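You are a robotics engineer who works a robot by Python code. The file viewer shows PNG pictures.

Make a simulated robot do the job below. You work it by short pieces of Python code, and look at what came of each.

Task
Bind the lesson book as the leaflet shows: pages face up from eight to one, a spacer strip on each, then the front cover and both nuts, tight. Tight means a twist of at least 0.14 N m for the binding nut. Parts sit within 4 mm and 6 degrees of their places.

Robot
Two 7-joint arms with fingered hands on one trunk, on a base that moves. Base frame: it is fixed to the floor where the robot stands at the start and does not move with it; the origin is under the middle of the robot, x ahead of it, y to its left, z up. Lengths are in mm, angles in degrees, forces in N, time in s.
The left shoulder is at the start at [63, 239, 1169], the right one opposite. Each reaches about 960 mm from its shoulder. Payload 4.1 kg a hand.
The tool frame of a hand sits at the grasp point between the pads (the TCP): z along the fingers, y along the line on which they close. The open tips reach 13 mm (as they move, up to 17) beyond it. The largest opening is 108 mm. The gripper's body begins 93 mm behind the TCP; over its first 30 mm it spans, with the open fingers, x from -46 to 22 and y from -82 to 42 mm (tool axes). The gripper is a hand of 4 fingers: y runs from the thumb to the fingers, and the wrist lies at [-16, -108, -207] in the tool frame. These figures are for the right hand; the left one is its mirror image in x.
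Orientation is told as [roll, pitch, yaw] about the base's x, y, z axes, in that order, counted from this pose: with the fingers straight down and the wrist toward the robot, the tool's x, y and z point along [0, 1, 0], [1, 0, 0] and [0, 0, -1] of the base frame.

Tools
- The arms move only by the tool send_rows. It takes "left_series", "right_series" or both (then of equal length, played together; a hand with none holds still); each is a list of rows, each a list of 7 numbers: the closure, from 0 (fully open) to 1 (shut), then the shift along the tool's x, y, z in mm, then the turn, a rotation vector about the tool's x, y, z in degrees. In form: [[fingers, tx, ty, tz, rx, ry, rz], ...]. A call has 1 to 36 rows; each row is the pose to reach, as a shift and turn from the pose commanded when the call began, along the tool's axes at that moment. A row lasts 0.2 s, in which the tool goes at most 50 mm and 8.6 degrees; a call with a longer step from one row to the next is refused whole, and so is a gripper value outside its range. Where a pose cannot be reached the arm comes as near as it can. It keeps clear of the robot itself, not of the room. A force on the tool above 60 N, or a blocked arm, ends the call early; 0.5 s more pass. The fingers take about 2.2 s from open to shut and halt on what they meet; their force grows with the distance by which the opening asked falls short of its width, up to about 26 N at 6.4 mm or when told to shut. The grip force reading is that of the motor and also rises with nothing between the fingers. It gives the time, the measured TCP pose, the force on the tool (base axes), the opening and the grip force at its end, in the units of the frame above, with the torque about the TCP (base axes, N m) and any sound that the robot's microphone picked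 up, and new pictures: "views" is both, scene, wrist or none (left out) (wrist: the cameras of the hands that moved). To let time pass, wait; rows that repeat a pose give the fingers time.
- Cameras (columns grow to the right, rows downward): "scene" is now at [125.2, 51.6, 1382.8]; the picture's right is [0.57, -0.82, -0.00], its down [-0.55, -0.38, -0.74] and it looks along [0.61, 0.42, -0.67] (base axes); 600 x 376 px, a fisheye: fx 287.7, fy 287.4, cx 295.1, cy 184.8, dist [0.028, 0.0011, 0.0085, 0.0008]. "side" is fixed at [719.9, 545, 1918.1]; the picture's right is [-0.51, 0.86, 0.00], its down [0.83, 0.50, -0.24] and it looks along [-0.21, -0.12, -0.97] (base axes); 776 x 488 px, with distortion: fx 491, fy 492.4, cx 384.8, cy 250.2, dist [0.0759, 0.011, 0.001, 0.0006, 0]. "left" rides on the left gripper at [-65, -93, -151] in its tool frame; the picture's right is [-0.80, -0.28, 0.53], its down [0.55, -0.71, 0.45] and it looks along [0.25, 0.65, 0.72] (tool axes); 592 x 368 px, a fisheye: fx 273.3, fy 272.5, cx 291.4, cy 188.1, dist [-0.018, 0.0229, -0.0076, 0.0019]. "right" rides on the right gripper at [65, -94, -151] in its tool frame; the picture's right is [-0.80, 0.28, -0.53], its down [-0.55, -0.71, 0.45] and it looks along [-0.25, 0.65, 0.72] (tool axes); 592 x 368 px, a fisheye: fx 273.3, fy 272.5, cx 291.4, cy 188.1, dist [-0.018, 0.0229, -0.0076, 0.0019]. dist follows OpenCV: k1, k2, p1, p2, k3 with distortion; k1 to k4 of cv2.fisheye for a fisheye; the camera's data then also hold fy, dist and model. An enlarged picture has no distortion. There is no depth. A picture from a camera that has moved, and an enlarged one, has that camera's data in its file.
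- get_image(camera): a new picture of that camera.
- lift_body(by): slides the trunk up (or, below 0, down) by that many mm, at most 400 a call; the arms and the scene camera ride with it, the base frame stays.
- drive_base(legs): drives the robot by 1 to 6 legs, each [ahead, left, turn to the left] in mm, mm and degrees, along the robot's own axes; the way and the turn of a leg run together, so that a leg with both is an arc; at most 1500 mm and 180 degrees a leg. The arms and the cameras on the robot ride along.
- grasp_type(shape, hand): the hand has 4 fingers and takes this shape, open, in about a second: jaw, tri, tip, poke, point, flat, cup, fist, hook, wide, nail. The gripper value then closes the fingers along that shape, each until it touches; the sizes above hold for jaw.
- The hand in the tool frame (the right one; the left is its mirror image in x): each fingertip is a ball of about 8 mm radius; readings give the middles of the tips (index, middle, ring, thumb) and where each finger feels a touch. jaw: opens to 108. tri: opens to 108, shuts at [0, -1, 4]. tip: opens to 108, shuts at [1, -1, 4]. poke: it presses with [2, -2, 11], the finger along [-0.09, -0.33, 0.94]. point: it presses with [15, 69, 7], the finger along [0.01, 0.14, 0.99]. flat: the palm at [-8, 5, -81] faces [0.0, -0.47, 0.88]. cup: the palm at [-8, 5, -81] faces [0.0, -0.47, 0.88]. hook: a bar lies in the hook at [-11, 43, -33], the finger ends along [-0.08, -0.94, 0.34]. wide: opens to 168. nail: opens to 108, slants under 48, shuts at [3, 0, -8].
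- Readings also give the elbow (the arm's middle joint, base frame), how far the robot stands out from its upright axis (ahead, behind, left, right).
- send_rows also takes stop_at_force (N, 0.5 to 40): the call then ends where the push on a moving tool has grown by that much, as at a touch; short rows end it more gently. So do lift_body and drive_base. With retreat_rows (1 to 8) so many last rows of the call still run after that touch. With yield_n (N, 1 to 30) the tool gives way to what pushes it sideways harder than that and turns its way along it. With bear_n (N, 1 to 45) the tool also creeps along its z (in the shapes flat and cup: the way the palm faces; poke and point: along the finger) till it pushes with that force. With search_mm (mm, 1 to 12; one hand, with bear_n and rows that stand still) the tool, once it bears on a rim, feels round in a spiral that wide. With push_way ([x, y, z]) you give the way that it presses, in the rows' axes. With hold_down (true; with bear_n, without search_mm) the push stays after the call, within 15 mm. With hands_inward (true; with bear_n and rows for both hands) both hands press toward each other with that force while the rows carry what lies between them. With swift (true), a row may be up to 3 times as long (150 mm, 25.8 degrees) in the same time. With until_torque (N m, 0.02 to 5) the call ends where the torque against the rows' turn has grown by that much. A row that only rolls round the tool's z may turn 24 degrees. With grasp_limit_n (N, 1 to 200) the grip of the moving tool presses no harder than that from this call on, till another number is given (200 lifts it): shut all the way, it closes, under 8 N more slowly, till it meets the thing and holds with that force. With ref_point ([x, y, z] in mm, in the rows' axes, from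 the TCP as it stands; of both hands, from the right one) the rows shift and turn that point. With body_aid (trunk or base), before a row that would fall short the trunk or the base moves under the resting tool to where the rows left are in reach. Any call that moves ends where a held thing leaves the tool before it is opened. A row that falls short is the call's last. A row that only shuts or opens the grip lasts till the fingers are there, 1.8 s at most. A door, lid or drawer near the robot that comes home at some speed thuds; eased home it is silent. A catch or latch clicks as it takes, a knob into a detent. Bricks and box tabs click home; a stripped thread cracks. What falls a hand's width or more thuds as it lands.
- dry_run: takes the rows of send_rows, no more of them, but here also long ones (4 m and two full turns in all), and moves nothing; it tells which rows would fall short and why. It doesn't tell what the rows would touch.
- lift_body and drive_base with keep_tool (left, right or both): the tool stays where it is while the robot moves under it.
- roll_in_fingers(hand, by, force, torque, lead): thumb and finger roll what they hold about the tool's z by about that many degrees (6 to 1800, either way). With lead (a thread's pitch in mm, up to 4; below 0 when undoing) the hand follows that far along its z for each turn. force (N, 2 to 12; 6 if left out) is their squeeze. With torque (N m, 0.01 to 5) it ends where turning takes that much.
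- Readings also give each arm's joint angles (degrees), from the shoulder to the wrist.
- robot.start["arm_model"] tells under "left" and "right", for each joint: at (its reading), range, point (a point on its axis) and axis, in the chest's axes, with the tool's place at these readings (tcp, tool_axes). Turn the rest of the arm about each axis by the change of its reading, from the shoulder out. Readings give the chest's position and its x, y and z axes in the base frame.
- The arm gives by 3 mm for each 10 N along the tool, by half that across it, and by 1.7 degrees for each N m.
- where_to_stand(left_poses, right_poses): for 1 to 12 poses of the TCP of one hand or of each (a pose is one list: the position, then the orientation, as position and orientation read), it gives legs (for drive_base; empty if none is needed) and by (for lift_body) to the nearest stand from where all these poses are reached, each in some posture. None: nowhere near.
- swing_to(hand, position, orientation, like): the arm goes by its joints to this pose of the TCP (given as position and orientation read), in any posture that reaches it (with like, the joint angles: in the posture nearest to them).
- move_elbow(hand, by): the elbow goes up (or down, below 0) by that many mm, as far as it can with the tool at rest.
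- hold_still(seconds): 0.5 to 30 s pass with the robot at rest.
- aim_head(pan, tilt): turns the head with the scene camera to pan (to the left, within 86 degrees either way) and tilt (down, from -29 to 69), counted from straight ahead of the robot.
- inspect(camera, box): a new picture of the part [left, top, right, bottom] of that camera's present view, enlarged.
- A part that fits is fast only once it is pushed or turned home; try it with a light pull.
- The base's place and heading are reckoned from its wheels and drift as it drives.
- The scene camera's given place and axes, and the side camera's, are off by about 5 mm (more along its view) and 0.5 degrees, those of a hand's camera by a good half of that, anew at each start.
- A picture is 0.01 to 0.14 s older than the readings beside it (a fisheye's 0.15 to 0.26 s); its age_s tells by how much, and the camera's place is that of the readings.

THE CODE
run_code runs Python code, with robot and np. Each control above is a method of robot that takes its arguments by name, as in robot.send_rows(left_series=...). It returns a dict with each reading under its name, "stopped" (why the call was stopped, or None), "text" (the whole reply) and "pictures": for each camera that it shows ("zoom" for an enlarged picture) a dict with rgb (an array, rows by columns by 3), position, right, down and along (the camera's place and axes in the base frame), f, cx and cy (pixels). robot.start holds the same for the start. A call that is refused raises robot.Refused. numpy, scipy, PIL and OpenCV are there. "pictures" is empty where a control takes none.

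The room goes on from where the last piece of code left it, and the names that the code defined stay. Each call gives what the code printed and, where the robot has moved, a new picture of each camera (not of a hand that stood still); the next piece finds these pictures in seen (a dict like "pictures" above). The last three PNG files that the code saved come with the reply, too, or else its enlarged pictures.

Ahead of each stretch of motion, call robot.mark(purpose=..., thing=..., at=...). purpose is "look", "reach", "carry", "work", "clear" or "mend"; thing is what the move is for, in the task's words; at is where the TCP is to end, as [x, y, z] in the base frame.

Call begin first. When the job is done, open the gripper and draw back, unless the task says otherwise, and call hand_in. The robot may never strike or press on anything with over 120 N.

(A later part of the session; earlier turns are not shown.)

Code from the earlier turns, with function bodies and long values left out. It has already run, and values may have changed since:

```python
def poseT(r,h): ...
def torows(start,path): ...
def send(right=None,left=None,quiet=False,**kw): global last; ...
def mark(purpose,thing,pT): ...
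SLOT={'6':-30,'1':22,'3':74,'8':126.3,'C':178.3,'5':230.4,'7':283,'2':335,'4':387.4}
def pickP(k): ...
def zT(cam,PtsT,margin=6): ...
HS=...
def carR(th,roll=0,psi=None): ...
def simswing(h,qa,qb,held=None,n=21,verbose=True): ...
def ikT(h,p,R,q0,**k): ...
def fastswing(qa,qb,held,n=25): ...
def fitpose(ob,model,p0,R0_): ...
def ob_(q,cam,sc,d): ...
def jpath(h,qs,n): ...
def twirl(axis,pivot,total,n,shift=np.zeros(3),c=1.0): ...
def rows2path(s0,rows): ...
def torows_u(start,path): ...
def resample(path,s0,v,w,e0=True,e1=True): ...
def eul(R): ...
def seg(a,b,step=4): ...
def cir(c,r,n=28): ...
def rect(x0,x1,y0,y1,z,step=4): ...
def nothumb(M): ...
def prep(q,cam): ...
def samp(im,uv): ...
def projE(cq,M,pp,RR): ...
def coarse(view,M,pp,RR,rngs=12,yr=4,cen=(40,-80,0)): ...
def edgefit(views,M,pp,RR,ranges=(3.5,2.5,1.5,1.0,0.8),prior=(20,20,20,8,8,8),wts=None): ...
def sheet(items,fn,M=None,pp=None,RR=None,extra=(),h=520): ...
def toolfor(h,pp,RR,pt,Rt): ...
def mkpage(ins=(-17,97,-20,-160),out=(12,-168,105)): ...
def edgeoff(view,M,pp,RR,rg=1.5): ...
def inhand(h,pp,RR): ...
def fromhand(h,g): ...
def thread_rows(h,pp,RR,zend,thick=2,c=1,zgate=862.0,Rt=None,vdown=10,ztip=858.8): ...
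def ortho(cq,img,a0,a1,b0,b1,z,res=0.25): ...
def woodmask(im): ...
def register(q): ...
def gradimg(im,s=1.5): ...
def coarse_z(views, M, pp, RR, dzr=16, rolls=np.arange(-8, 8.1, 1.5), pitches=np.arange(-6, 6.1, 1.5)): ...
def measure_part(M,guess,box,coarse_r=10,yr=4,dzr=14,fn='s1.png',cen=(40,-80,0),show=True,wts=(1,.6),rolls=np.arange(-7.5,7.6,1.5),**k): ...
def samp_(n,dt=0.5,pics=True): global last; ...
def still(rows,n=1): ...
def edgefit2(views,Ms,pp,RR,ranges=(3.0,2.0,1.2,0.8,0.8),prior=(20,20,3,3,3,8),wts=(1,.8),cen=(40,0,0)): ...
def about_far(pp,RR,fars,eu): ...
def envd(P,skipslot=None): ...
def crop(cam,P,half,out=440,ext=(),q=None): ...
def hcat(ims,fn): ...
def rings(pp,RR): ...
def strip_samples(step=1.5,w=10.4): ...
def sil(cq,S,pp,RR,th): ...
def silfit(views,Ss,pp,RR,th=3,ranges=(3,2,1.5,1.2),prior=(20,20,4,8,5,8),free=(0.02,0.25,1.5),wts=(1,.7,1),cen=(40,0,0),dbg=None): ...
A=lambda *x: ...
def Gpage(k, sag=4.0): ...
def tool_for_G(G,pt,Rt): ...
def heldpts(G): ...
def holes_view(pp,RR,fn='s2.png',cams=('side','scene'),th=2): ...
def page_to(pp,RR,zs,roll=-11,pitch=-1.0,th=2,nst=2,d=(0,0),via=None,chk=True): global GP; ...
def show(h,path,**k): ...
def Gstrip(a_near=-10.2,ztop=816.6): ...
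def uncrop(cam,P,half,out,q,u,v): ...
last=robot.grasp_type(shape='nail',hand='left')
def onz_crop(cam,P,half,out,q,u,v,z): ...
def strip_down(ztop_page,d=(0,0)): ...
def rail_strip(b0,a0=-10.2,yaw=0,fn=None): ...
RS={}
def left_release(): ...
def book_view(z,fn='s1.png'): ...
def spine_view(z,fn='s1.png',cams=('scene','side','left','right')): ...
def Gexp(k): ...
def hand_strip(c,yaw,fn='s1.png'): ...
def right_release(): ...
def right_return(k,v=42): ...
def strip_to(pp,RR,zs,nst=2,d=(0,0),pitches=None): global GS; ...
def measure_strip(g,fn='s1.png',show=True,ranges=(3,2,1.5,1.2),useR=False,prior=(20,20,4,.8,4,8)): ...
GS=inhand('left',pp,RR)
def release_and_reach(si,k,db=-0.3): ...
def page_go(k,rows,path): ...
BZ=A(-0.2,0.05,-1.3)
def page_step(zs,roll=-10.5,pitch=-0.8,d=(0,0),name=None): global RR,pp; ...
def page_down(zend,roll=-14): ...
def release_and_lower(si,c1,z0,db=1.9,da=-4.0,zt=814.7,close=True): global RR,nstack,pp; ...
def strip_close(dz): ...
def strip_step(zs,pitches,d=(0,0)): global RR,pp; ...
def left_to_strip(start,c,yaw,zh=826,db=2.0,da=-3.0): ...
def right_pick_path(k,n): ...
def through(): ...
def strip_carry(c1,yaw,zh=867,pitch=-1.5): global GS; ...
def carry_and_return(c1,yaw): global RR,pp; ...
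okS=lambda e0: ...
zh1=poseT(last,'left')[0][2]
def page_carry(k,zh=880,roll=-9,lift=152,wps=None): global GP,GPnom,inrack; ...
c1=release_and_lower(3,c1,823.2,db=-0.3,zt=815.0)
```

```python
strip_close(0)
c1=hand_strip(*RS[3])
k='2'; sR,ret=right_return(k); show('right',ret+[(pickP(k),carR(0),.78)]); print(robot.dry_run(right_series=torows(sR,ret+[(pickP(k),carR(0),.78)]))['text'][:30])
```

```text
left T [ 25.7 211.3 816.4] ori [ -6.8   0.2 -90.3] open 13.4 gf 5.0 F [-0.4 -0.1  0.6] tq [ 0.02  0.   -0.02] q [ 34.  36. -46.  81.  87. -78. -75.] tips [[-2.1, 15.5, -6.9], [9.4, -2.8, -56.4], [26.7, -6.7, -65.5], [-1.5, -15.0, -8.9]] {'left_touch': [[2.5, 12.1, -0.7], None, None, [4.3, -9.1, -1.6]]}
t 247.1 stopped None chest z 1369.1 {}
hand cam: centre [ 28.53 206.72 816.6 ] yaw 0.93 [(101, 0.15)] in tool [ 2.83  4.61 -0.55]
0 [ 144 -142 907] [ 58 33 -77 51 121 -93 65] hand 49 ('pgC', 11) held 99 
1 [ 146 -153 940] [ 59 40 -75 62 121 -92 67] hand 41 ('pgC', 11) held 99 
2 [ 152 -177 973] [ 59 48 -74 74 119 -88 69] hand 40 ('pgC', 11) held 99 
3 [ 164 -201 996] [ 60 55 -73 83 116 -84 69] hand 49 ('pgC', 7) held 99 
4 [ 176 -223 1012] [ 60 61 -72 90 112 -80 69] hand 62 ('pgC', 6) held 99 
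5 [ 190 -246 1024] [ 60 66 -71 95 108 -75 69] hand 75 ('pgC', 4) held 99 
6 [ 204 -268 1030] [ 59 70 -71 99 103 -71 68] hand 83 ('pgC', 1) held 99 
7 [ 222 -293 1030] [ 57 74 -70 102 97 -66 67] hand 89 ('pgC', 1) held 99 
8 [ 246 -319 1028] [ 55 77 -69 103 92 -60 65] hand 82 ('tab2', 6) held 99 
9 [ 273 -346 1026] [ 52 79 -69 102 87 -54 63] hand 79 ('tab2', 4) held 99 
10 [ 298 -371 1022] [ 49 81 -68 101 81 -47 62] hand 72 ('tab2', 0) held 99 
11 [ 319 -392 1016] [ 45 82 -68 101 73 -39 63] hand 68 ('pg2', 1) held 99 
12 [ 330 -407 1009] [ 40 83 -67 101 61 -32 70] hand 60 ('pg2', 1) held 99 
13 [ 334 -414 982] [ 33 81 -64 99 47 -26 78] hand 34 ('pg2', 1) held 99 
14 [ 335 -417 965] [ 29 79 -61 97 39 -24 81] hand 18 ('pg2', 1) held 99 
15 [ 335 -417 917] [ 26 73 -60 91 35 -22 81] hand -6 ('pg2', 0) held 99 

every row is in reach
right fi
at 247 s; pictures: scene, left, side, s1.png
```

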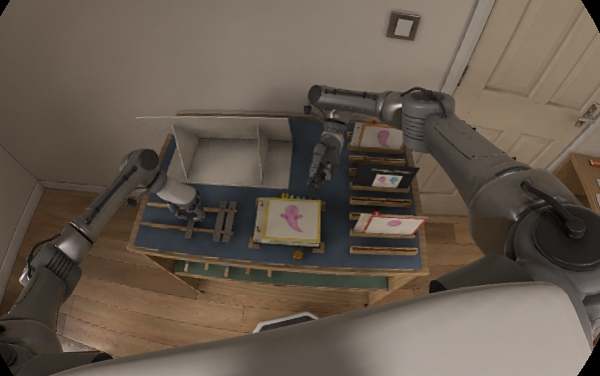

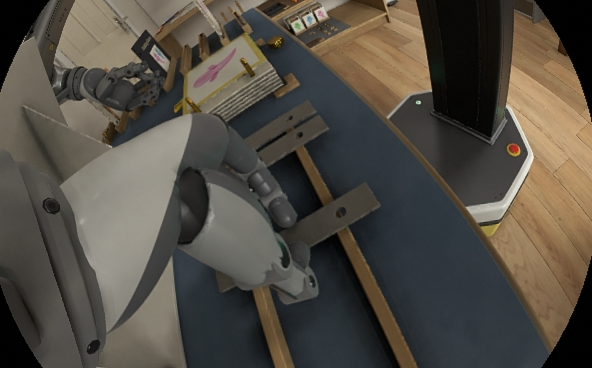

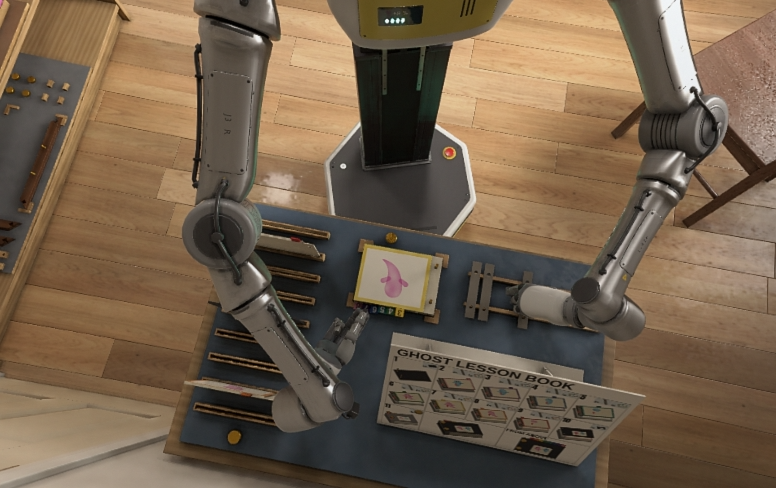

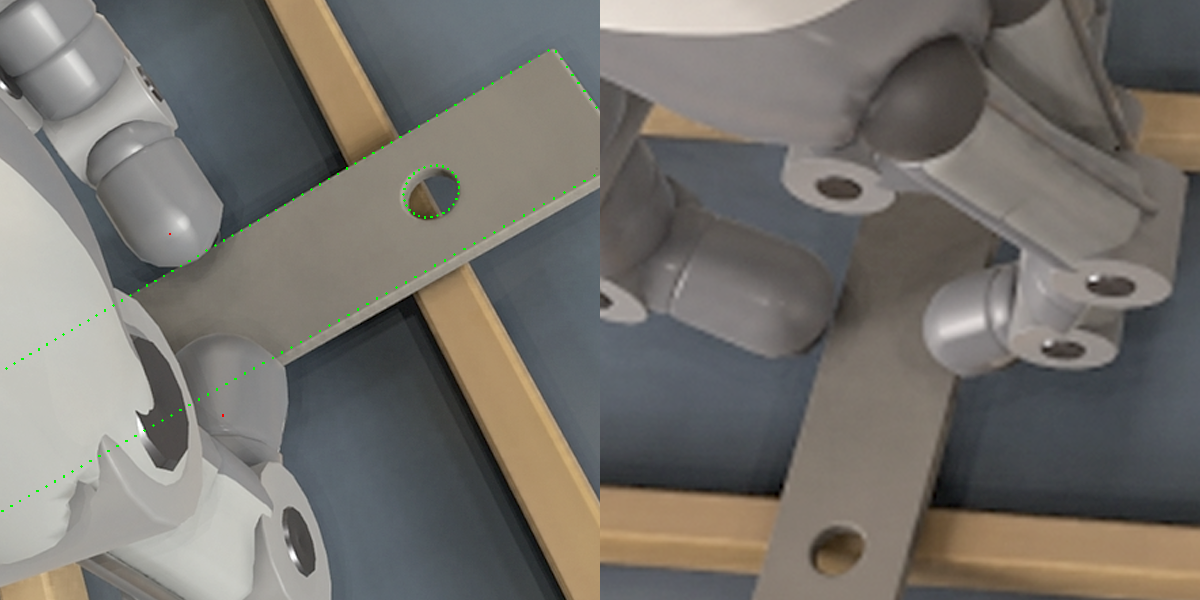

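```python
p,R=poseT(last,'left'); carry_and_return(p+R@A(2.3,1.8,-2.0),0.3)
```

```text
left T [ 37.2   1.5 865.8] ori [ -8.1  -0.1 -90.5] open 13.1 gf 5.0 F [-0.3  0.6  0.8] tq [ 0.03 -0.   -0.04] q [ 37.  23. -53.  95.  76. -76. -48.] tips [[-2.4, 15.2, -7.1], [9.5, -3.6, -62.1], [26.7, -5.9, -69.2], [-0.9, -15.7, -7.9]] {'left_touch': [[3.5, 11.6, -0.3], None, None, [4.2, -9.9, -1.0]]}
right T [ 334.8 -418.9  965.4] ori [19.1  0.1  0.1] open 25.4 gf 0.0 F [-0.4 -0.1  0.5] tq [ 0.02 -0.02  0.03] q [ 33.  80. -68.  97.  36. -21.  87.] tips [[9.9, 20.7, 4.9], [-9.1, 21.3, 4.4], [-26.8, -7.3, -59.8], [-0.9, -20.5, 3.7]] {}
t 251.3 stopped None chest z 1369.2 {}
strip [  1.36  -0.08 868.12] [0.21 0.52 0.36] far hole [ 81.36   0.43 867.39] [(79, 0.12), (91, 0.12), (117, 0.19)] offs [[0.1, -0.0, 0.0], [-0.9, -1.1, -0.1]]
at 251 s; pictures: scene, right, left, side, s1.png
```

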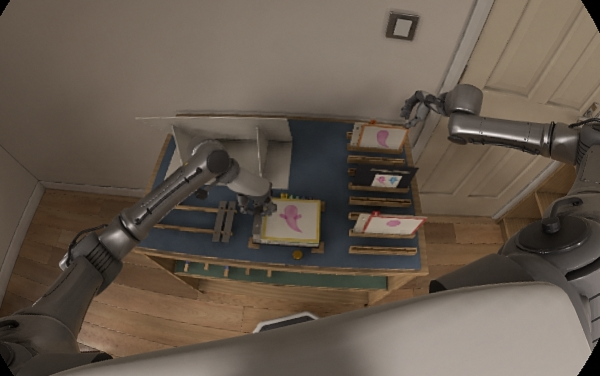

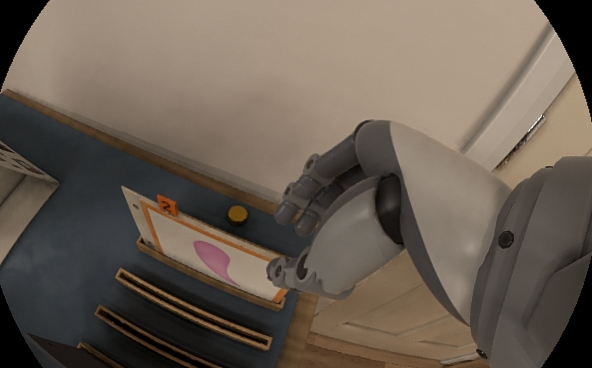

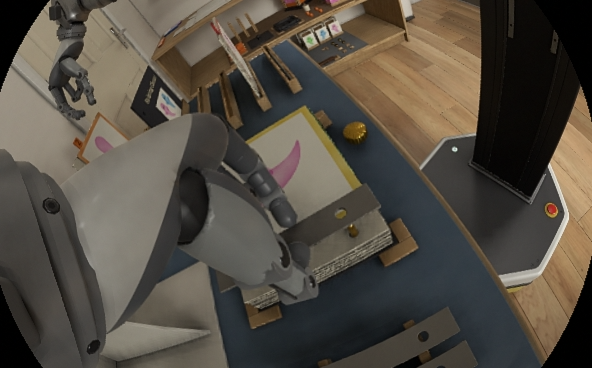

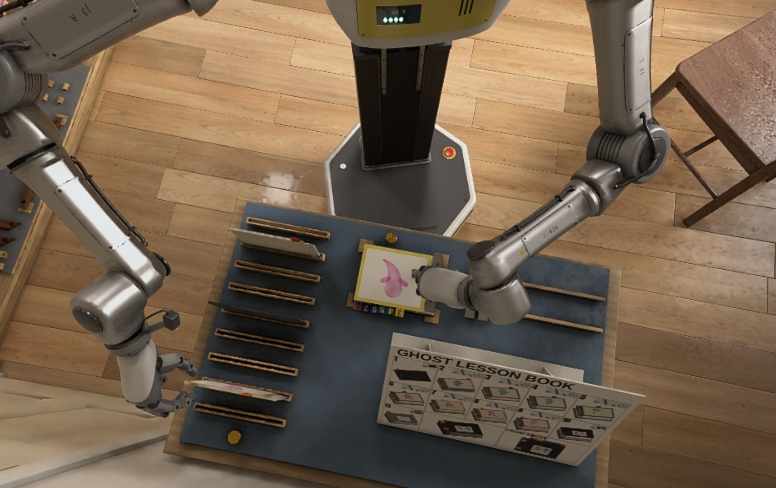

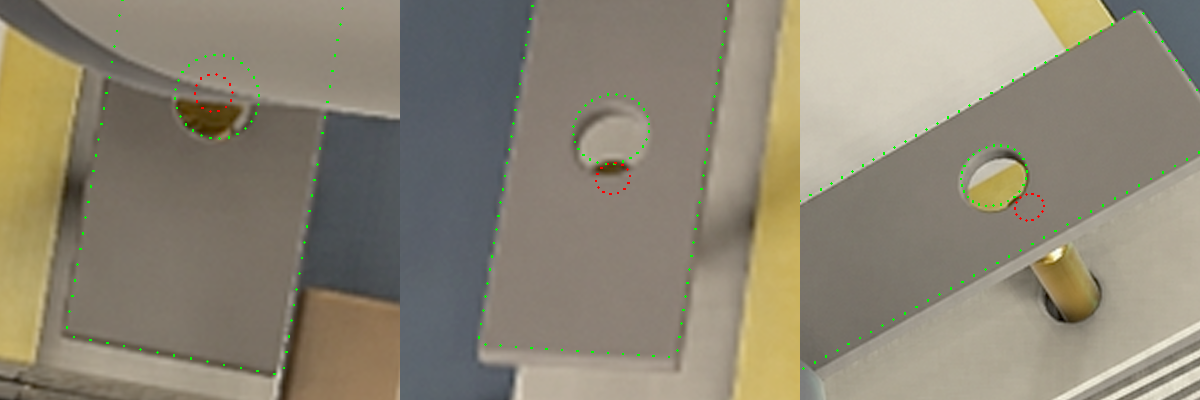

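```python
strip_step([865,861.8],[0,0],d=(0.3,-0.1))
```

```text
[[ 1.   -0.93 -0.34  2.95  0.06  0.52  0.36]
 [ 1.   -0.48 -0.34  6.12  0.06  0.52  0.36]]
left T [ 34.2   4.8 858.6] ori [ -7.7   0.  -91. ] open 13.1 gf 4.7 F [ 0.4 -0.4 -0.4] tq [-0.    0.02  0.01] q [ 36.  23. -54.  94.  75. -75. -49.] tips [[-2.4, 15.2, -7.1], [9.5, -3.6, -62.1], [26.7, -5.9, -69.2], [-0.9, -15.7, -7.9]] {'left_touch': [[3.2, 10.7, 0.0], None, None, [3.2, -10.6, 0.2]]}
t 252.6 stopped None chest z 1369.2 {}
strip [ -0.59   1.74 860.82] [ 0.67  0.47 -0.3 ] far hole [ 79.4    1.32 860.16] [(78, 0.18), (87, 0.16), (120, 0.27)] offs [[0.1, 0.0, 0.0], [-0.7, -0.9, -0.2]]
at 253 s; pictures: scene, left, side, s1.png
```

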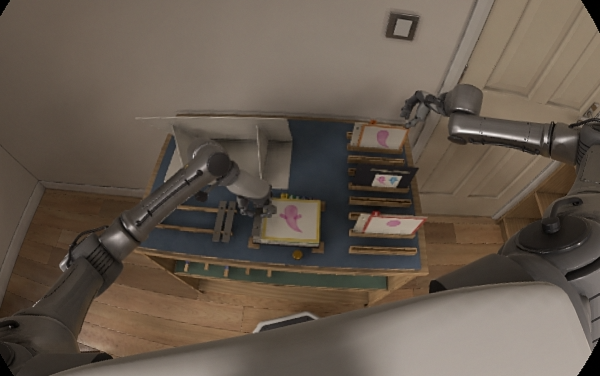

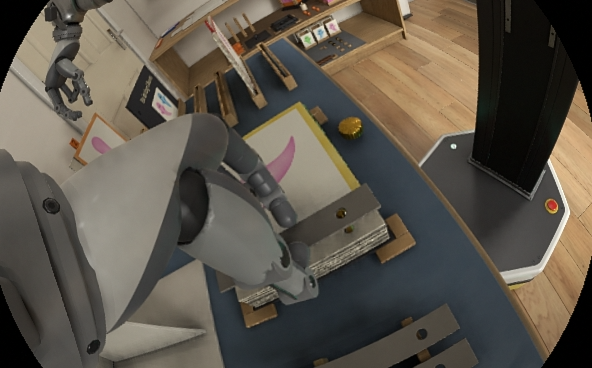

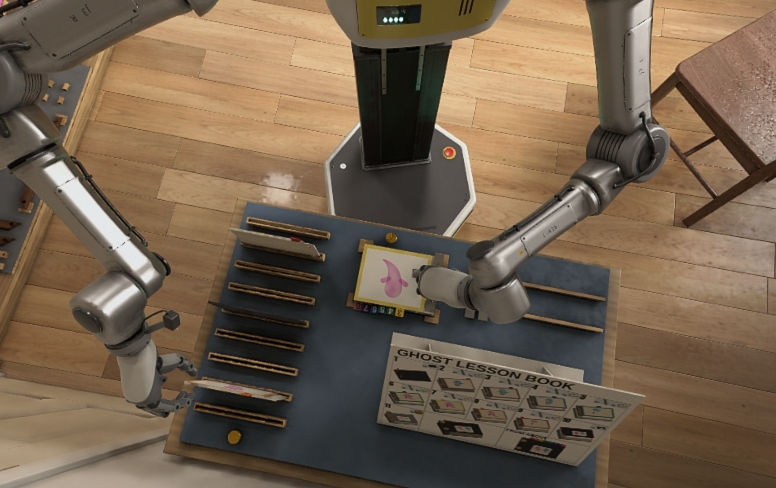

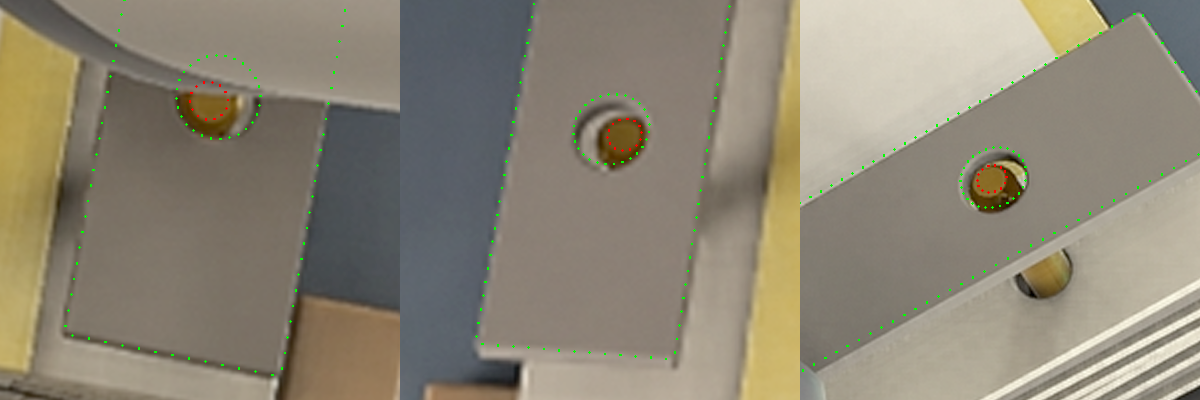

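```python
strip_down(836.2,d=(0.4,-0.6))
q=zT('side',[(SLOT[k]-40,-250,931),(SLOT[k]+40,-460,931)],10)
top=np.array([(SLOT[k],b,931.4) for b in np.linspace(-263,-443,25)])
hcat([crop('left',(30,30,830),70,600,[],zT('left',[(-35,-20,840),(105,20,840),(-35,60,810)],10)),crop('side',(SLOT[k],-360,931),110,600,[(top,(0,255,0))],q)],'s2.png')
```

```text
left T [ 35.9   2.1 852.4] ori [ -7.7   0.  -91. ] open 12.9 gf 5.0 F [ 0.6 -1.1  0.3] tq [-0.01 -0.05  0.03] q [ 36.  23. -54.  94.  75. -75. -50.] tips [[-2.4, 15.2, -7.1], [9.5, -3.6, -62.1], [26.7, -5.9, -69.2], [-0.9, -15.7, -7.9]] {'left_touch': [[2.2, 11.7, 0.5], None, None, [4.5, -10.4, -1.0]]}
t 253.8 stopped stopped in row 3 (left hand): the force on the tool changed by as much as was asked; the commanded pose now lies on the row's line, as far along as the tool got chest z 1369.2 {}
at 254 s; pictures: scene, left, side, s2.png
```

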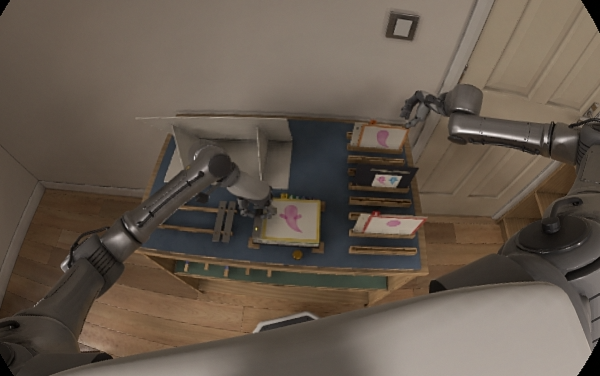

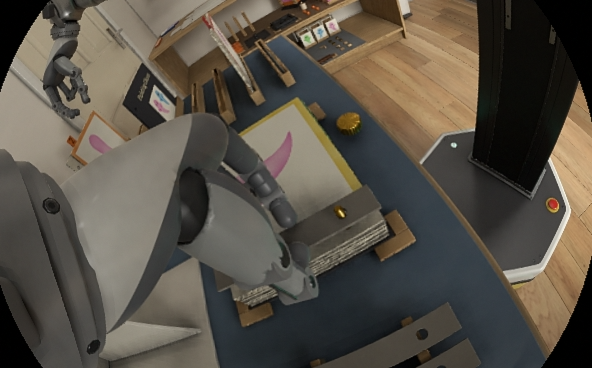

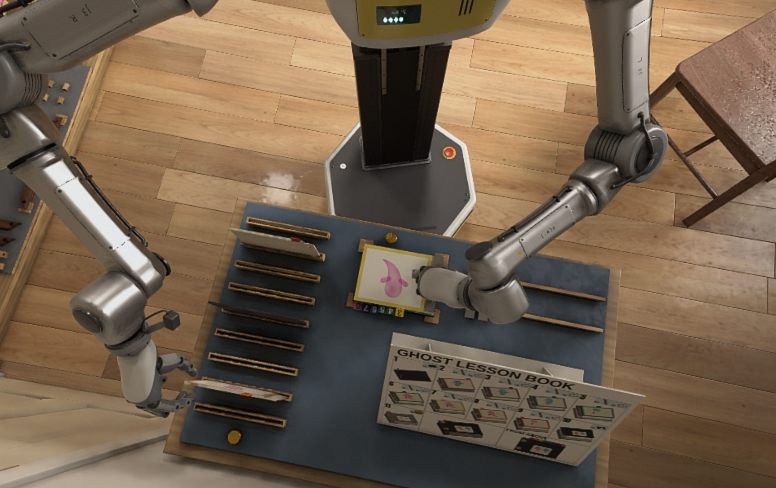

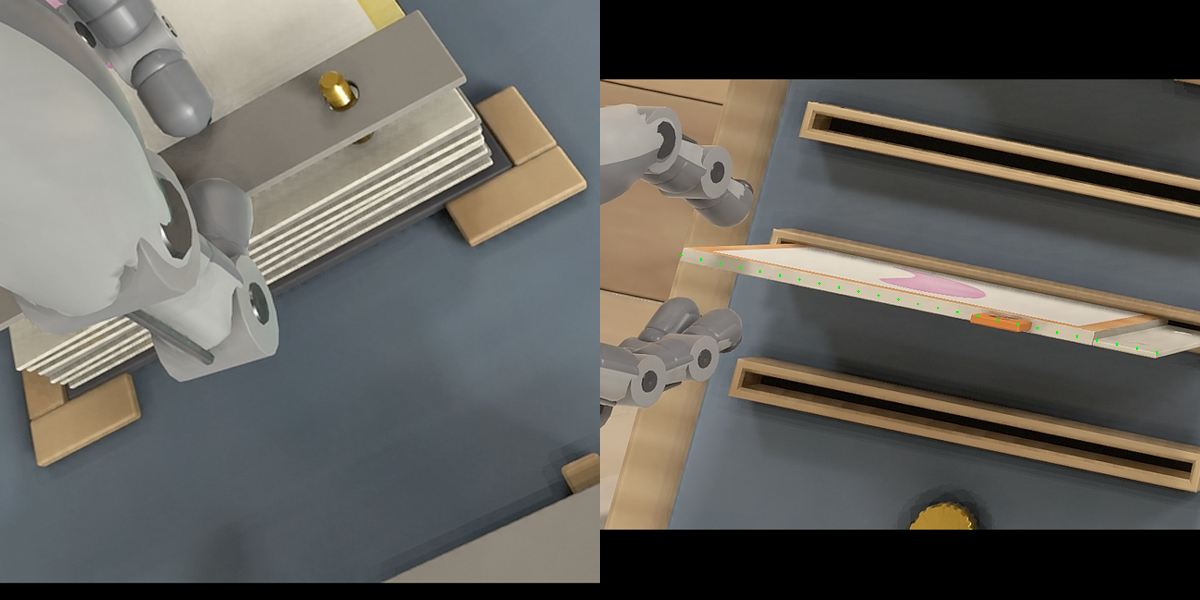

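```python
pp,RR=measure_strip2(fromhand('left',GS))
```

```text
strip [ -0.5    1.37 855.78] [ 0.52 -0.75 -0.18] far hole [ 79.5    1.12 856.83] [(65, 0.17), (74, 0.12), (94, 0.05)] offs [[0.1, -0.1, 0.0], [-1.9, -0.6, -0.5]]
at 254 s; pictures: s1.png
```

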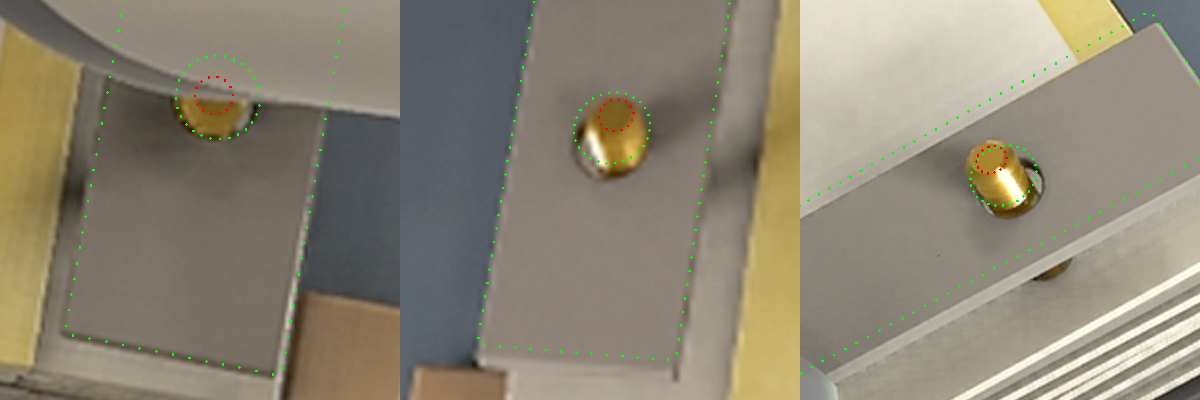

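```python
p,R=poseT(last,'left'); pe=A(p[0]+0.7,p[1]-0.3,839.8); mark('carry','spacer strip',pe)
send(left=torows((p,R),[(A(pe[0],pe[1],z),R,1) for z in (850,845,841,839.8)]))
RS[1]=(A(29.3,122.6,816.6),0.3)
if last['stopped'] is None and last['left_opening']>10:
    release_and_reach(1,k,db=1.5); zh1=poseT(last,'left')[0][2]
    spine_view(836.2,cams=('scene','side','left'))
```

```text
left T [ 36.1   0.9 840.7] ori [ -7.7   0.  -91. ] open 12.9 gf 5.3 F [ 0.1  0.3 -0.6] tq [0.01 0.03 0.02] q [ 36.  22. -55.  92.  75. -74. -51.] tips [[-2.4, 15.2, -7.1], [9.5, -3.6, -62.1], [26.7, -5.9, -69.2], [-1.1, -16.2, -7.1]] {'left_touch': [[2.3, 10.6, -0.6], None, None, [3.7, -10.0, -0.8]]}
t 255.1 stopped None chest z 1369.2 {}
left T [ 26.5 123.8 823.2] ori [ -7.2   0.2 -89.9] open 22.5 gf 0.1 F [-0.4  0.3  0.9] tq [-0.02  0.01  0.  ] q [ 33.  32. -50.  88.  82. -75. -64.] tips [[-2.8, 19.2, -6.9], [10.0, -3.8, -50.9], [27.0, -7.7, -60.6], [0.4, -19.4, -9.0]] {}
right T [ 337.4 -414.8  917.2] ori [19.   0.2  0.1] open 0.1 gf 14.8 F [-0.1 -1.   0. ] tq [-0.05 -0.06 -0.06] q [ 29.  74. -66.  91.  32. -20.  87.] tips [[9.6, 5.0, 5.4], [-10.0, 6.0, 4.2], [-26.5, -3.7, -70.8], [0.4, -9.7, 3.0]] {'right_touch': [[9.7, -0.2, 5.3], [-10.6, 0.5, 4.2], None, [0.8, -5.1, 2.8]]}
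t 261.5 stopped None chest z 1369.2 {}
at 261 s; pictures: scene, right, left, side, s1.png, s2.png
```

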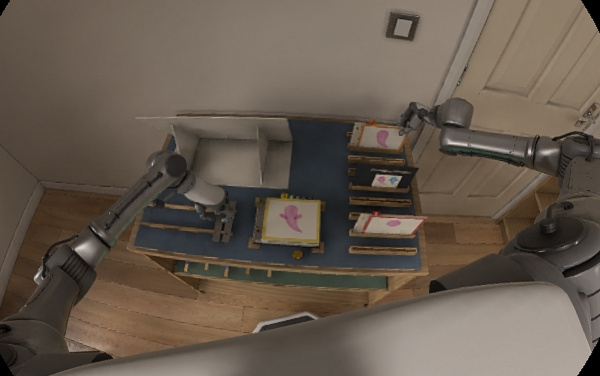

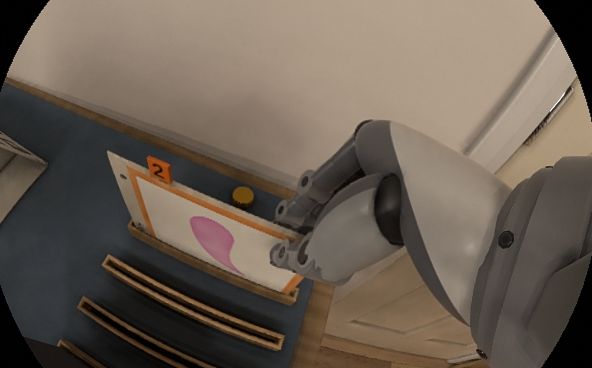

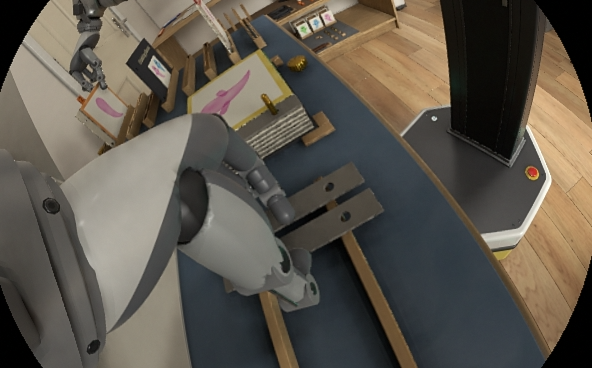

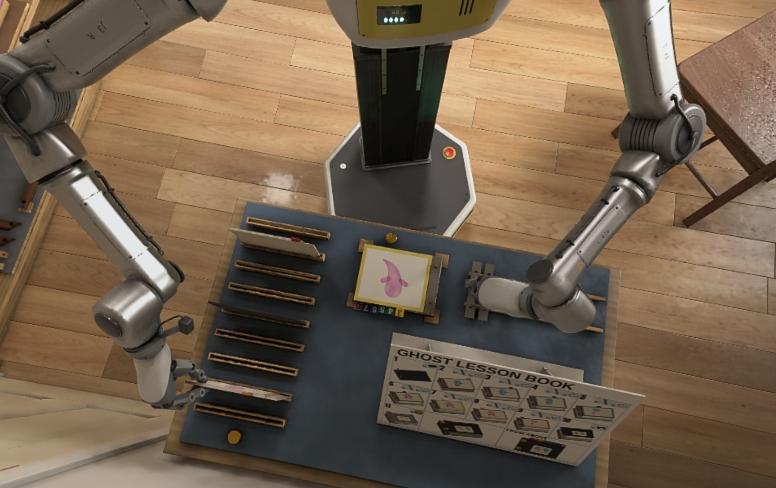

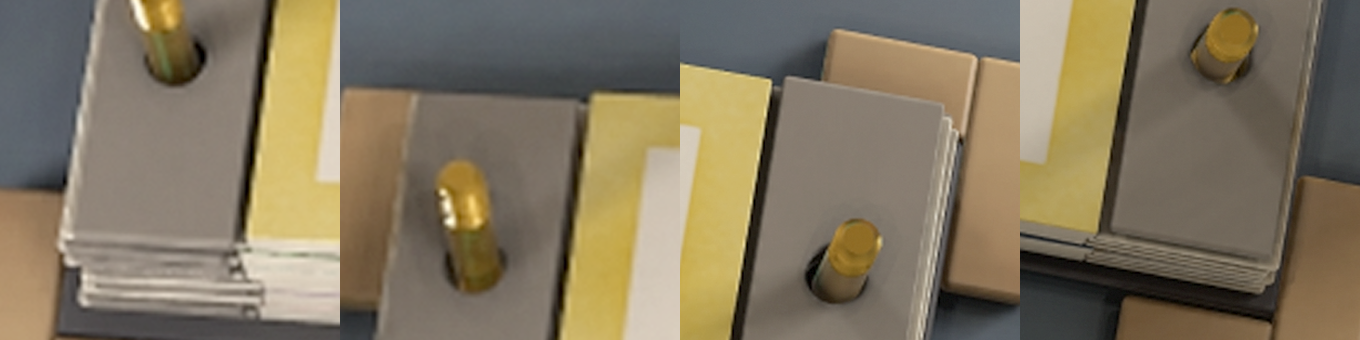

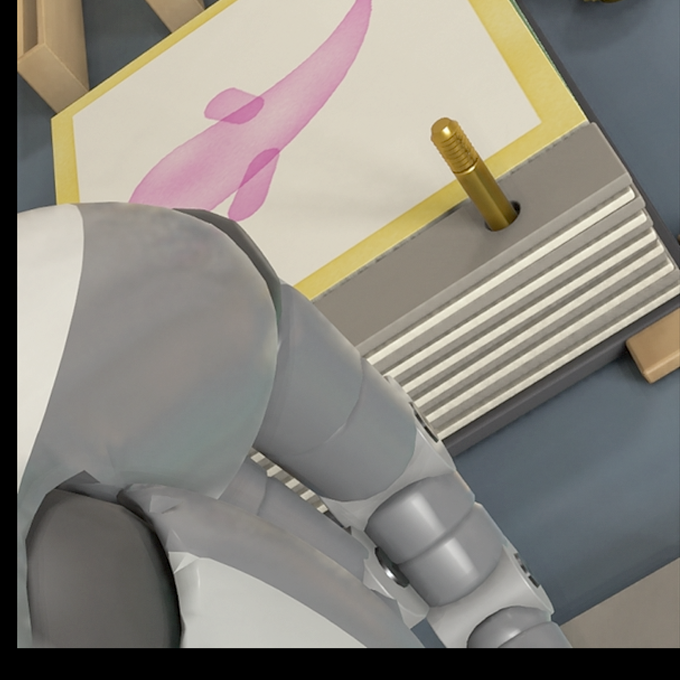

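```python
rows,path=page_carry(k,zh=879,lift=140)
pp,RR=page_go(k,rows,path)
```

```text
0 [ 337 -415 937] [ 31 76 -66 93 34 -21 86] hand 101 ('slot2', 1) held -2 slot2
1 [ 337 -415 969] [ 33 80 -66 97 38 -23 85] hand 110 ('wall', 10) held 31 slot2
2 [ 337 -414 1008] [ 36 84 -67 101 42 -25 83] hand 111 ('wall', 10) held 70 slot2
3 [ 336 -411 1047] [ 39 87 -67 105 47 -27 81] hand 112 ('wall', 10) held 108 slot2
4 [ 316 -395 1069] [ 43 90 -68 111 55 -33 79] hand 128 ('wall', 10) held 130 pgC
5 [ 284 -374 1077] [ 47 91 -68 115 63 -39 77] hand 152 ('wall', 10) held 90 pgC
6 [ 254 -352 1081] [ 49 90 -68 118 70 -45 77] hand 151 ('pgC', 1) held 55 pgC
7 [ 228 -330 1082] [ 52 88 -68 120 77 -51 77] hand 141 ('pgC', 1) held 41 pgC
8 [ 206 -308 1080] [ 54 86 -68 120 84 -57 77] hand 133 ('pgC', 1) held 51 pgC
9 [ 187 -287 1077] [ 56 83 -67 119 90 -61 78] hand 128 ('pgC', 1) held 69 leaf
10 [ 169 -267 1072] [ 57 79 -68 117 95 -66 78] hand 123 ('pgC', 1) held 52 leaf
11 [ 153 -247 1066] [ 58 75 -68 114 100 -69 79] hand 115 ('pgC', 4) held 42 leaf
12 [ 139 -227 1059] [ 59 71 -69 111 105 -72 79] hand 105 ('pgC', 6) held 45 leaf
13 [ 126 -209 1050] [ 59 67 -69 107 110 -75 80] hand 96 ('pgC', 6) held 57 leaf
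14 [ 115 -191 1035] [ 59 62 -70 102 114 -78 80] hand 89 ('pgC', 6) held 64 strut
15 [ 104 -174 1012] [ 58 57 -71 96 117 -81 79] hand 66 ('pgC', 11) held 54 strut
16 [ 96 -158 981] [ 56 51 -72 87 119 -84 78] hand 48 ('pgC', 11) held 52 strut
17 [ 92 -145 945] [ 54 45 -72 79 119 -86 76] hand 41 ('pgC', 15) held 52 strut
18 [ 90 -139 916] [ 53 41 -73 72 119 -88 74] hand 33 ('leaf', 19) held 31 posts
19 [ 90 -137 901] [ 52 38 -72 68 118 -89 73] hand 27 ('stack2', 6) held 17 posts

every row is in reach

right T [  89.6 -137.7  901.9] ori [-75.6  81.1 -95.8] open 0.1 gf 14.4 F [ 0.2 -0.6 -1.2] tq [-0.05  0.02 -0.01] q [ 55.  40. -78.  70. 122. -85.  72.] tips [[11.6, 5.4, 5.0], [-8.6, 5.6, 3.9], [-26.5, -3.7, -70.8], [0.4, -9.7, 3.0]] {'right_touch': [[10.3, -0.2, 5.9], [-9.1, 0.8, 3.0], None, [0.8, -4.1, 3.4]]}
t 267.1 stopped None chest z 1370.5 {}
guess [  1.6  -2.  878.4] [-9.3 -1.4 -0.3]
part [  7.74   8.83 876.37] [-10.16  -0.52  -3.46] far hole [ 87.59   4.   877.09] (0.14, 0.77) reg [[0.27, 0.85], [0.71, 0.8]]
part [  7.74   8.84 876.37] [-10.15  -0.52  -3.46] far hole [ 87.59   4.01 877.09] (0.14, 0.79) reg [[0.27, 0.84], [0.71, 0.8]]
at 267 s; pictures: scene, right, side, s1.png
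```

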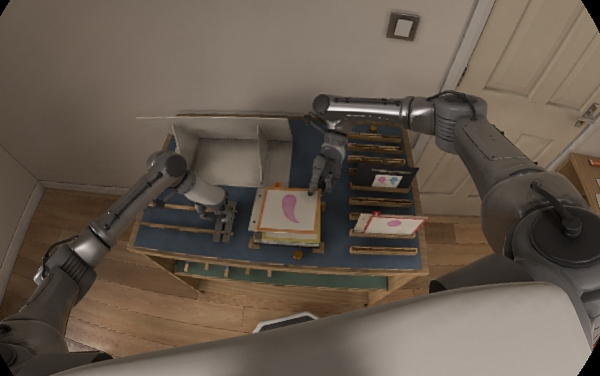

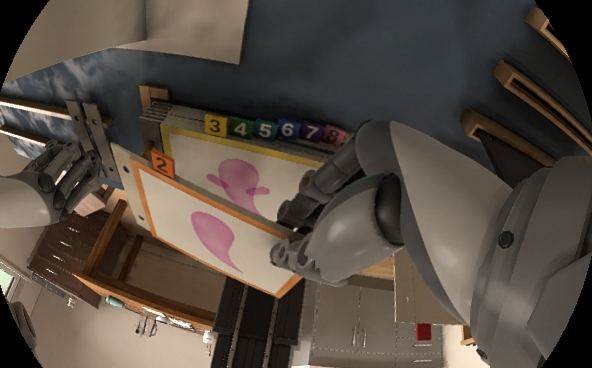

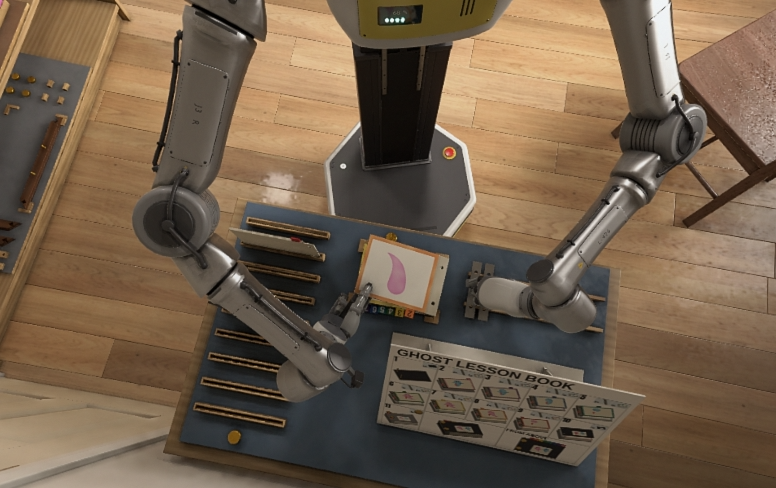

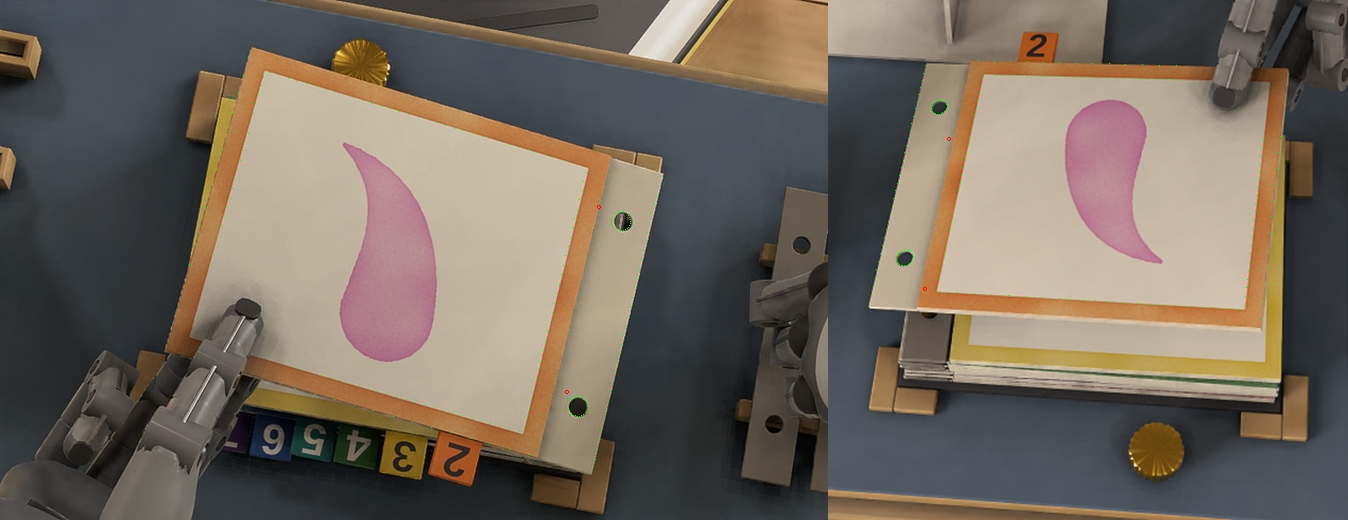

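```python
_=page_to(pp+BZ,RR,[863,846],roll=[-10.3,-13],pitch=-.4)
page_step([870,865,863],roll=-10.3,pitch=-.4)
```

```text
0 [  91. -141.  890.] [ 54.  36. -77.  64. 119. -89.  68.] err 0.0 hand 17 ('stack2', 6) held 99 
1 [  90. -139.  880.] [ 54.  34. -77.  61. 118. -90.  70.] err 0.0 hand 10 ('stack2', 6) held 99 
[[ 1.  -1.6  5.2 -1.6 -0.5 -3.4  0. ]
 [ 1.  -0.8 10.2 -1.4 -0.5 -3.4  0. ]
 [ 1.  -0.5 12.2 -1.4 -0.5 -3.4  0. ]]
right T [  92.2 -139.3  888.1] ori [-78.9  81.2 -95.4] open 0.1 gf 13.8 F [-0.1  0.1 -1.4] tq [-0.05 -0.01  0.02] q [ 55.  36. -78.  63. 120. -89.  67.] tips [[9.7, 4.7, 5.4], [-8.6, 5.6, 3.9], [-26.5, -3.7, -70.8], [0.4, -9.7, 3.0]] {'right_touch': [[8.9, -0.3, 5.4], [-9.2, 0.6, 3.6], None, [0.9, -4.1, 3.5]]}
t 268.6 stopped None chest z 1370.5 {}
part [  2.91   3.12 870.28] [-7.05 -0.99 -0.66] far hole [ 82.9    2.19 871.66] (0.1, 0.94) reg [[0.3, 0.79], [0.71, 0.77]]
at 269 s; pictures: scene, right, side, s2.png
```

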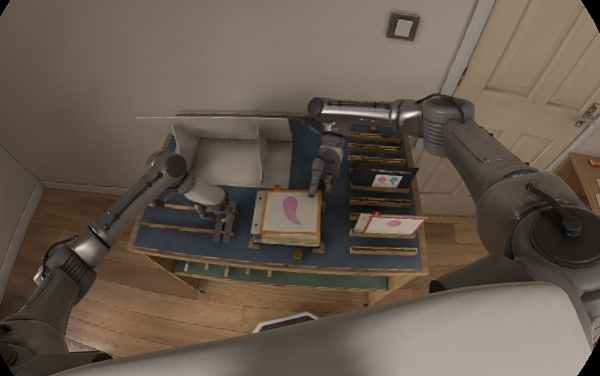

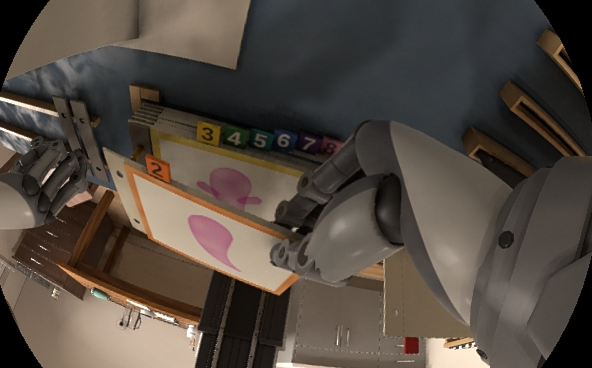

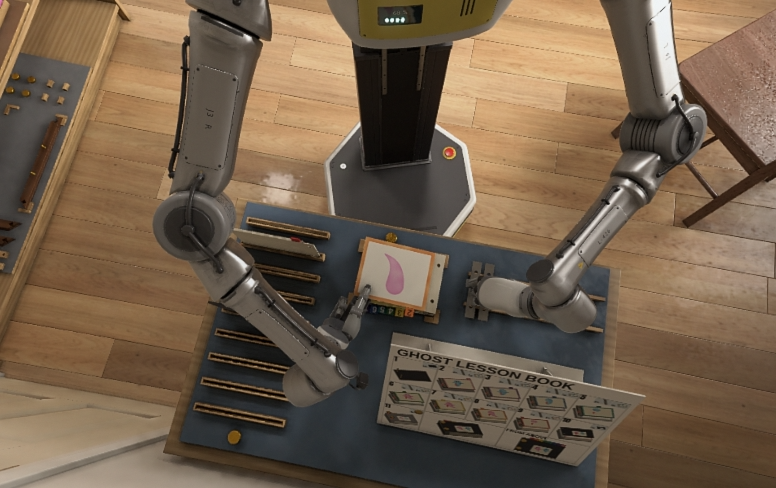

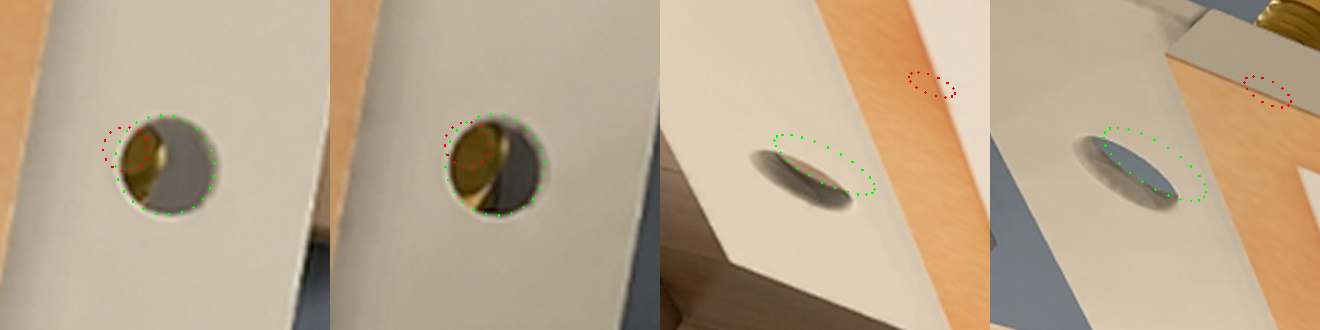

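```python
page_step([865,863],roll=[-8,-9],pitch=-.6)
```

```text
[[ 1.  -1.   2.4  1.   0.  -0.7  1. ]
 [ 1.  -0.7  1.9  1.1 -0.3 -0.7  2. ]]
right T [  91.1 -140.8  886.9] ori [-79.   79.1 -95. ] open 0.1 gf 15.1 F [-0.2  0.4  0.6] tq [-0.04  0.    0.04] q [ 55.  35. -79.  63. 120. -89.  68.] tips [[9.7, 4.7, 5.4], [-8.6, 5.6, 3.9], [-26.5, -3.7, -70.8], [0.4, -9.7, 3.0]] {'right_touch': [[10.5, 0.4, 5.0], [-9.3, 0.3, 4.3], None, [0.9, -4.2, 3.6]]}
t 269.9 stopped None chest z 1370.5 {}
part [  0.14   1.27 864.15] [-8.84 -0.8  -0.21] far hole [ 80.13   0.97 865.27] (0.1, 0.94) reg [[0.38, 1.04], [0.84, 1.0]]
at 270 s; pictures: scene, side, s2.png
```

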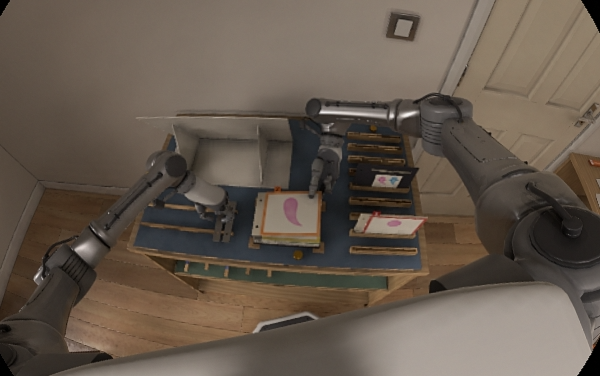

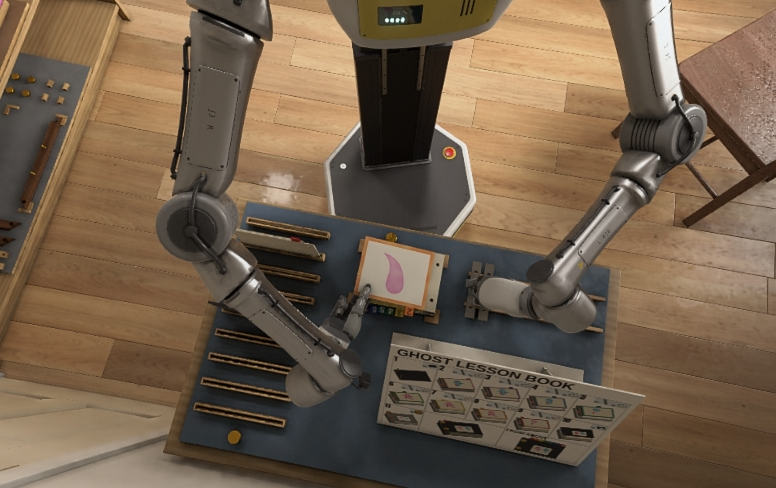

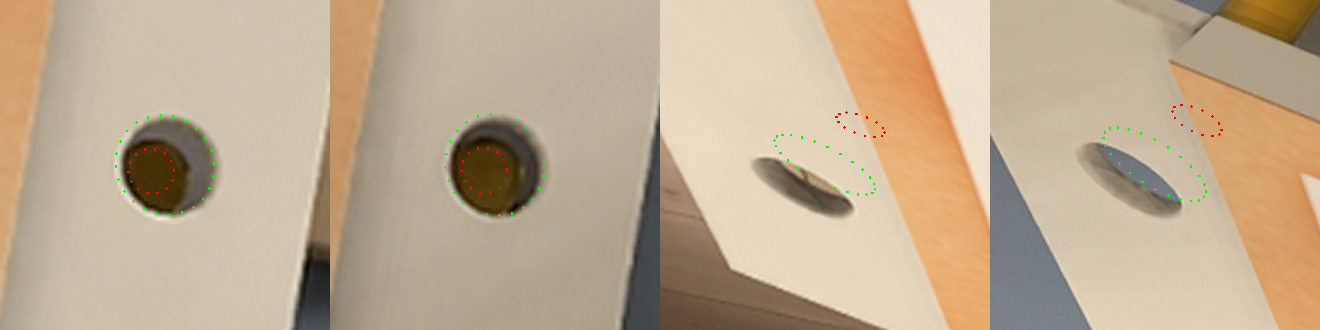

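```python
page_step([861,858,855],roll=[-9.2,-9.6,-10],pitch=-.7,d=(0.2,-0.2))
print(through())
for z,ro in [(850,-11.5),(847,-12.5),(845,-13.5)]:
    r_,pa=page_to(pp+BZ,RR,[z],roll=ro,pitch=-1,chk=False); p_,R_=pa[0][:2]
    S=np.r_[np.c_[HS[:,:3]@R_.T+p_,HS[:,3]]]; D=envd(S[:,:3]); print(z,ro,p_.round(),{kk:round((v-S[:,3]).min()) for kk,v in D.items() if (v-S[:,3]).min()<30})
```

```text
[[ 1.   0.1  1.1 -0.5 -0.  -0.2  0.4]
 [ 1.   0.6  3.1 -0.4 -0.2 -0.2  0.8]
 [ 1.   1.2  5.  -0.3 -0.3 -0.2  1.1]]
right T [  91.6 -140.7  881.8] ori [-78.9  78.3 -94.6] open 0.1 gf 14.5 F [ 0.2  0.3 -1.5] tq [-0.03 -0.05  0.01] q [ 55.  34. -79.  61. 119. -90.  68.] tips [[9.7, 4.7, 5.4], [-8.6, 5.6, 3.9], [-26.5, -3.7, -70.8], [0.4, -9.7, 3.0]] {'right_touch': [[10.1, -0.2, 4.2], [-8.8, 1.0, 3.8], None, [1.5, -4.0, 3.6]]}
t 271.4 stopped None chest z 1370.5 {}
part [  0.3    0.52 857.6 ] [-9.62 -0.69  0.1 ] far hole [ 80.3    0.65 858.57] (0.11, 0.95) reg [[0.39, 0.88], [0.82, 0.81]]
True
850 -11.5 [  91. -140.  881.] {'leaf': 7, 'stack2': 11}
847 -12.5 [  91. -139.  880.] {'leaf': 5, 'stack2': 11}
845 -13.5 [  91. -139.  881.] {'leaf': 3, 'stack2': 12}
at 271 s; pictures: scene, right, side, s2.png
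```

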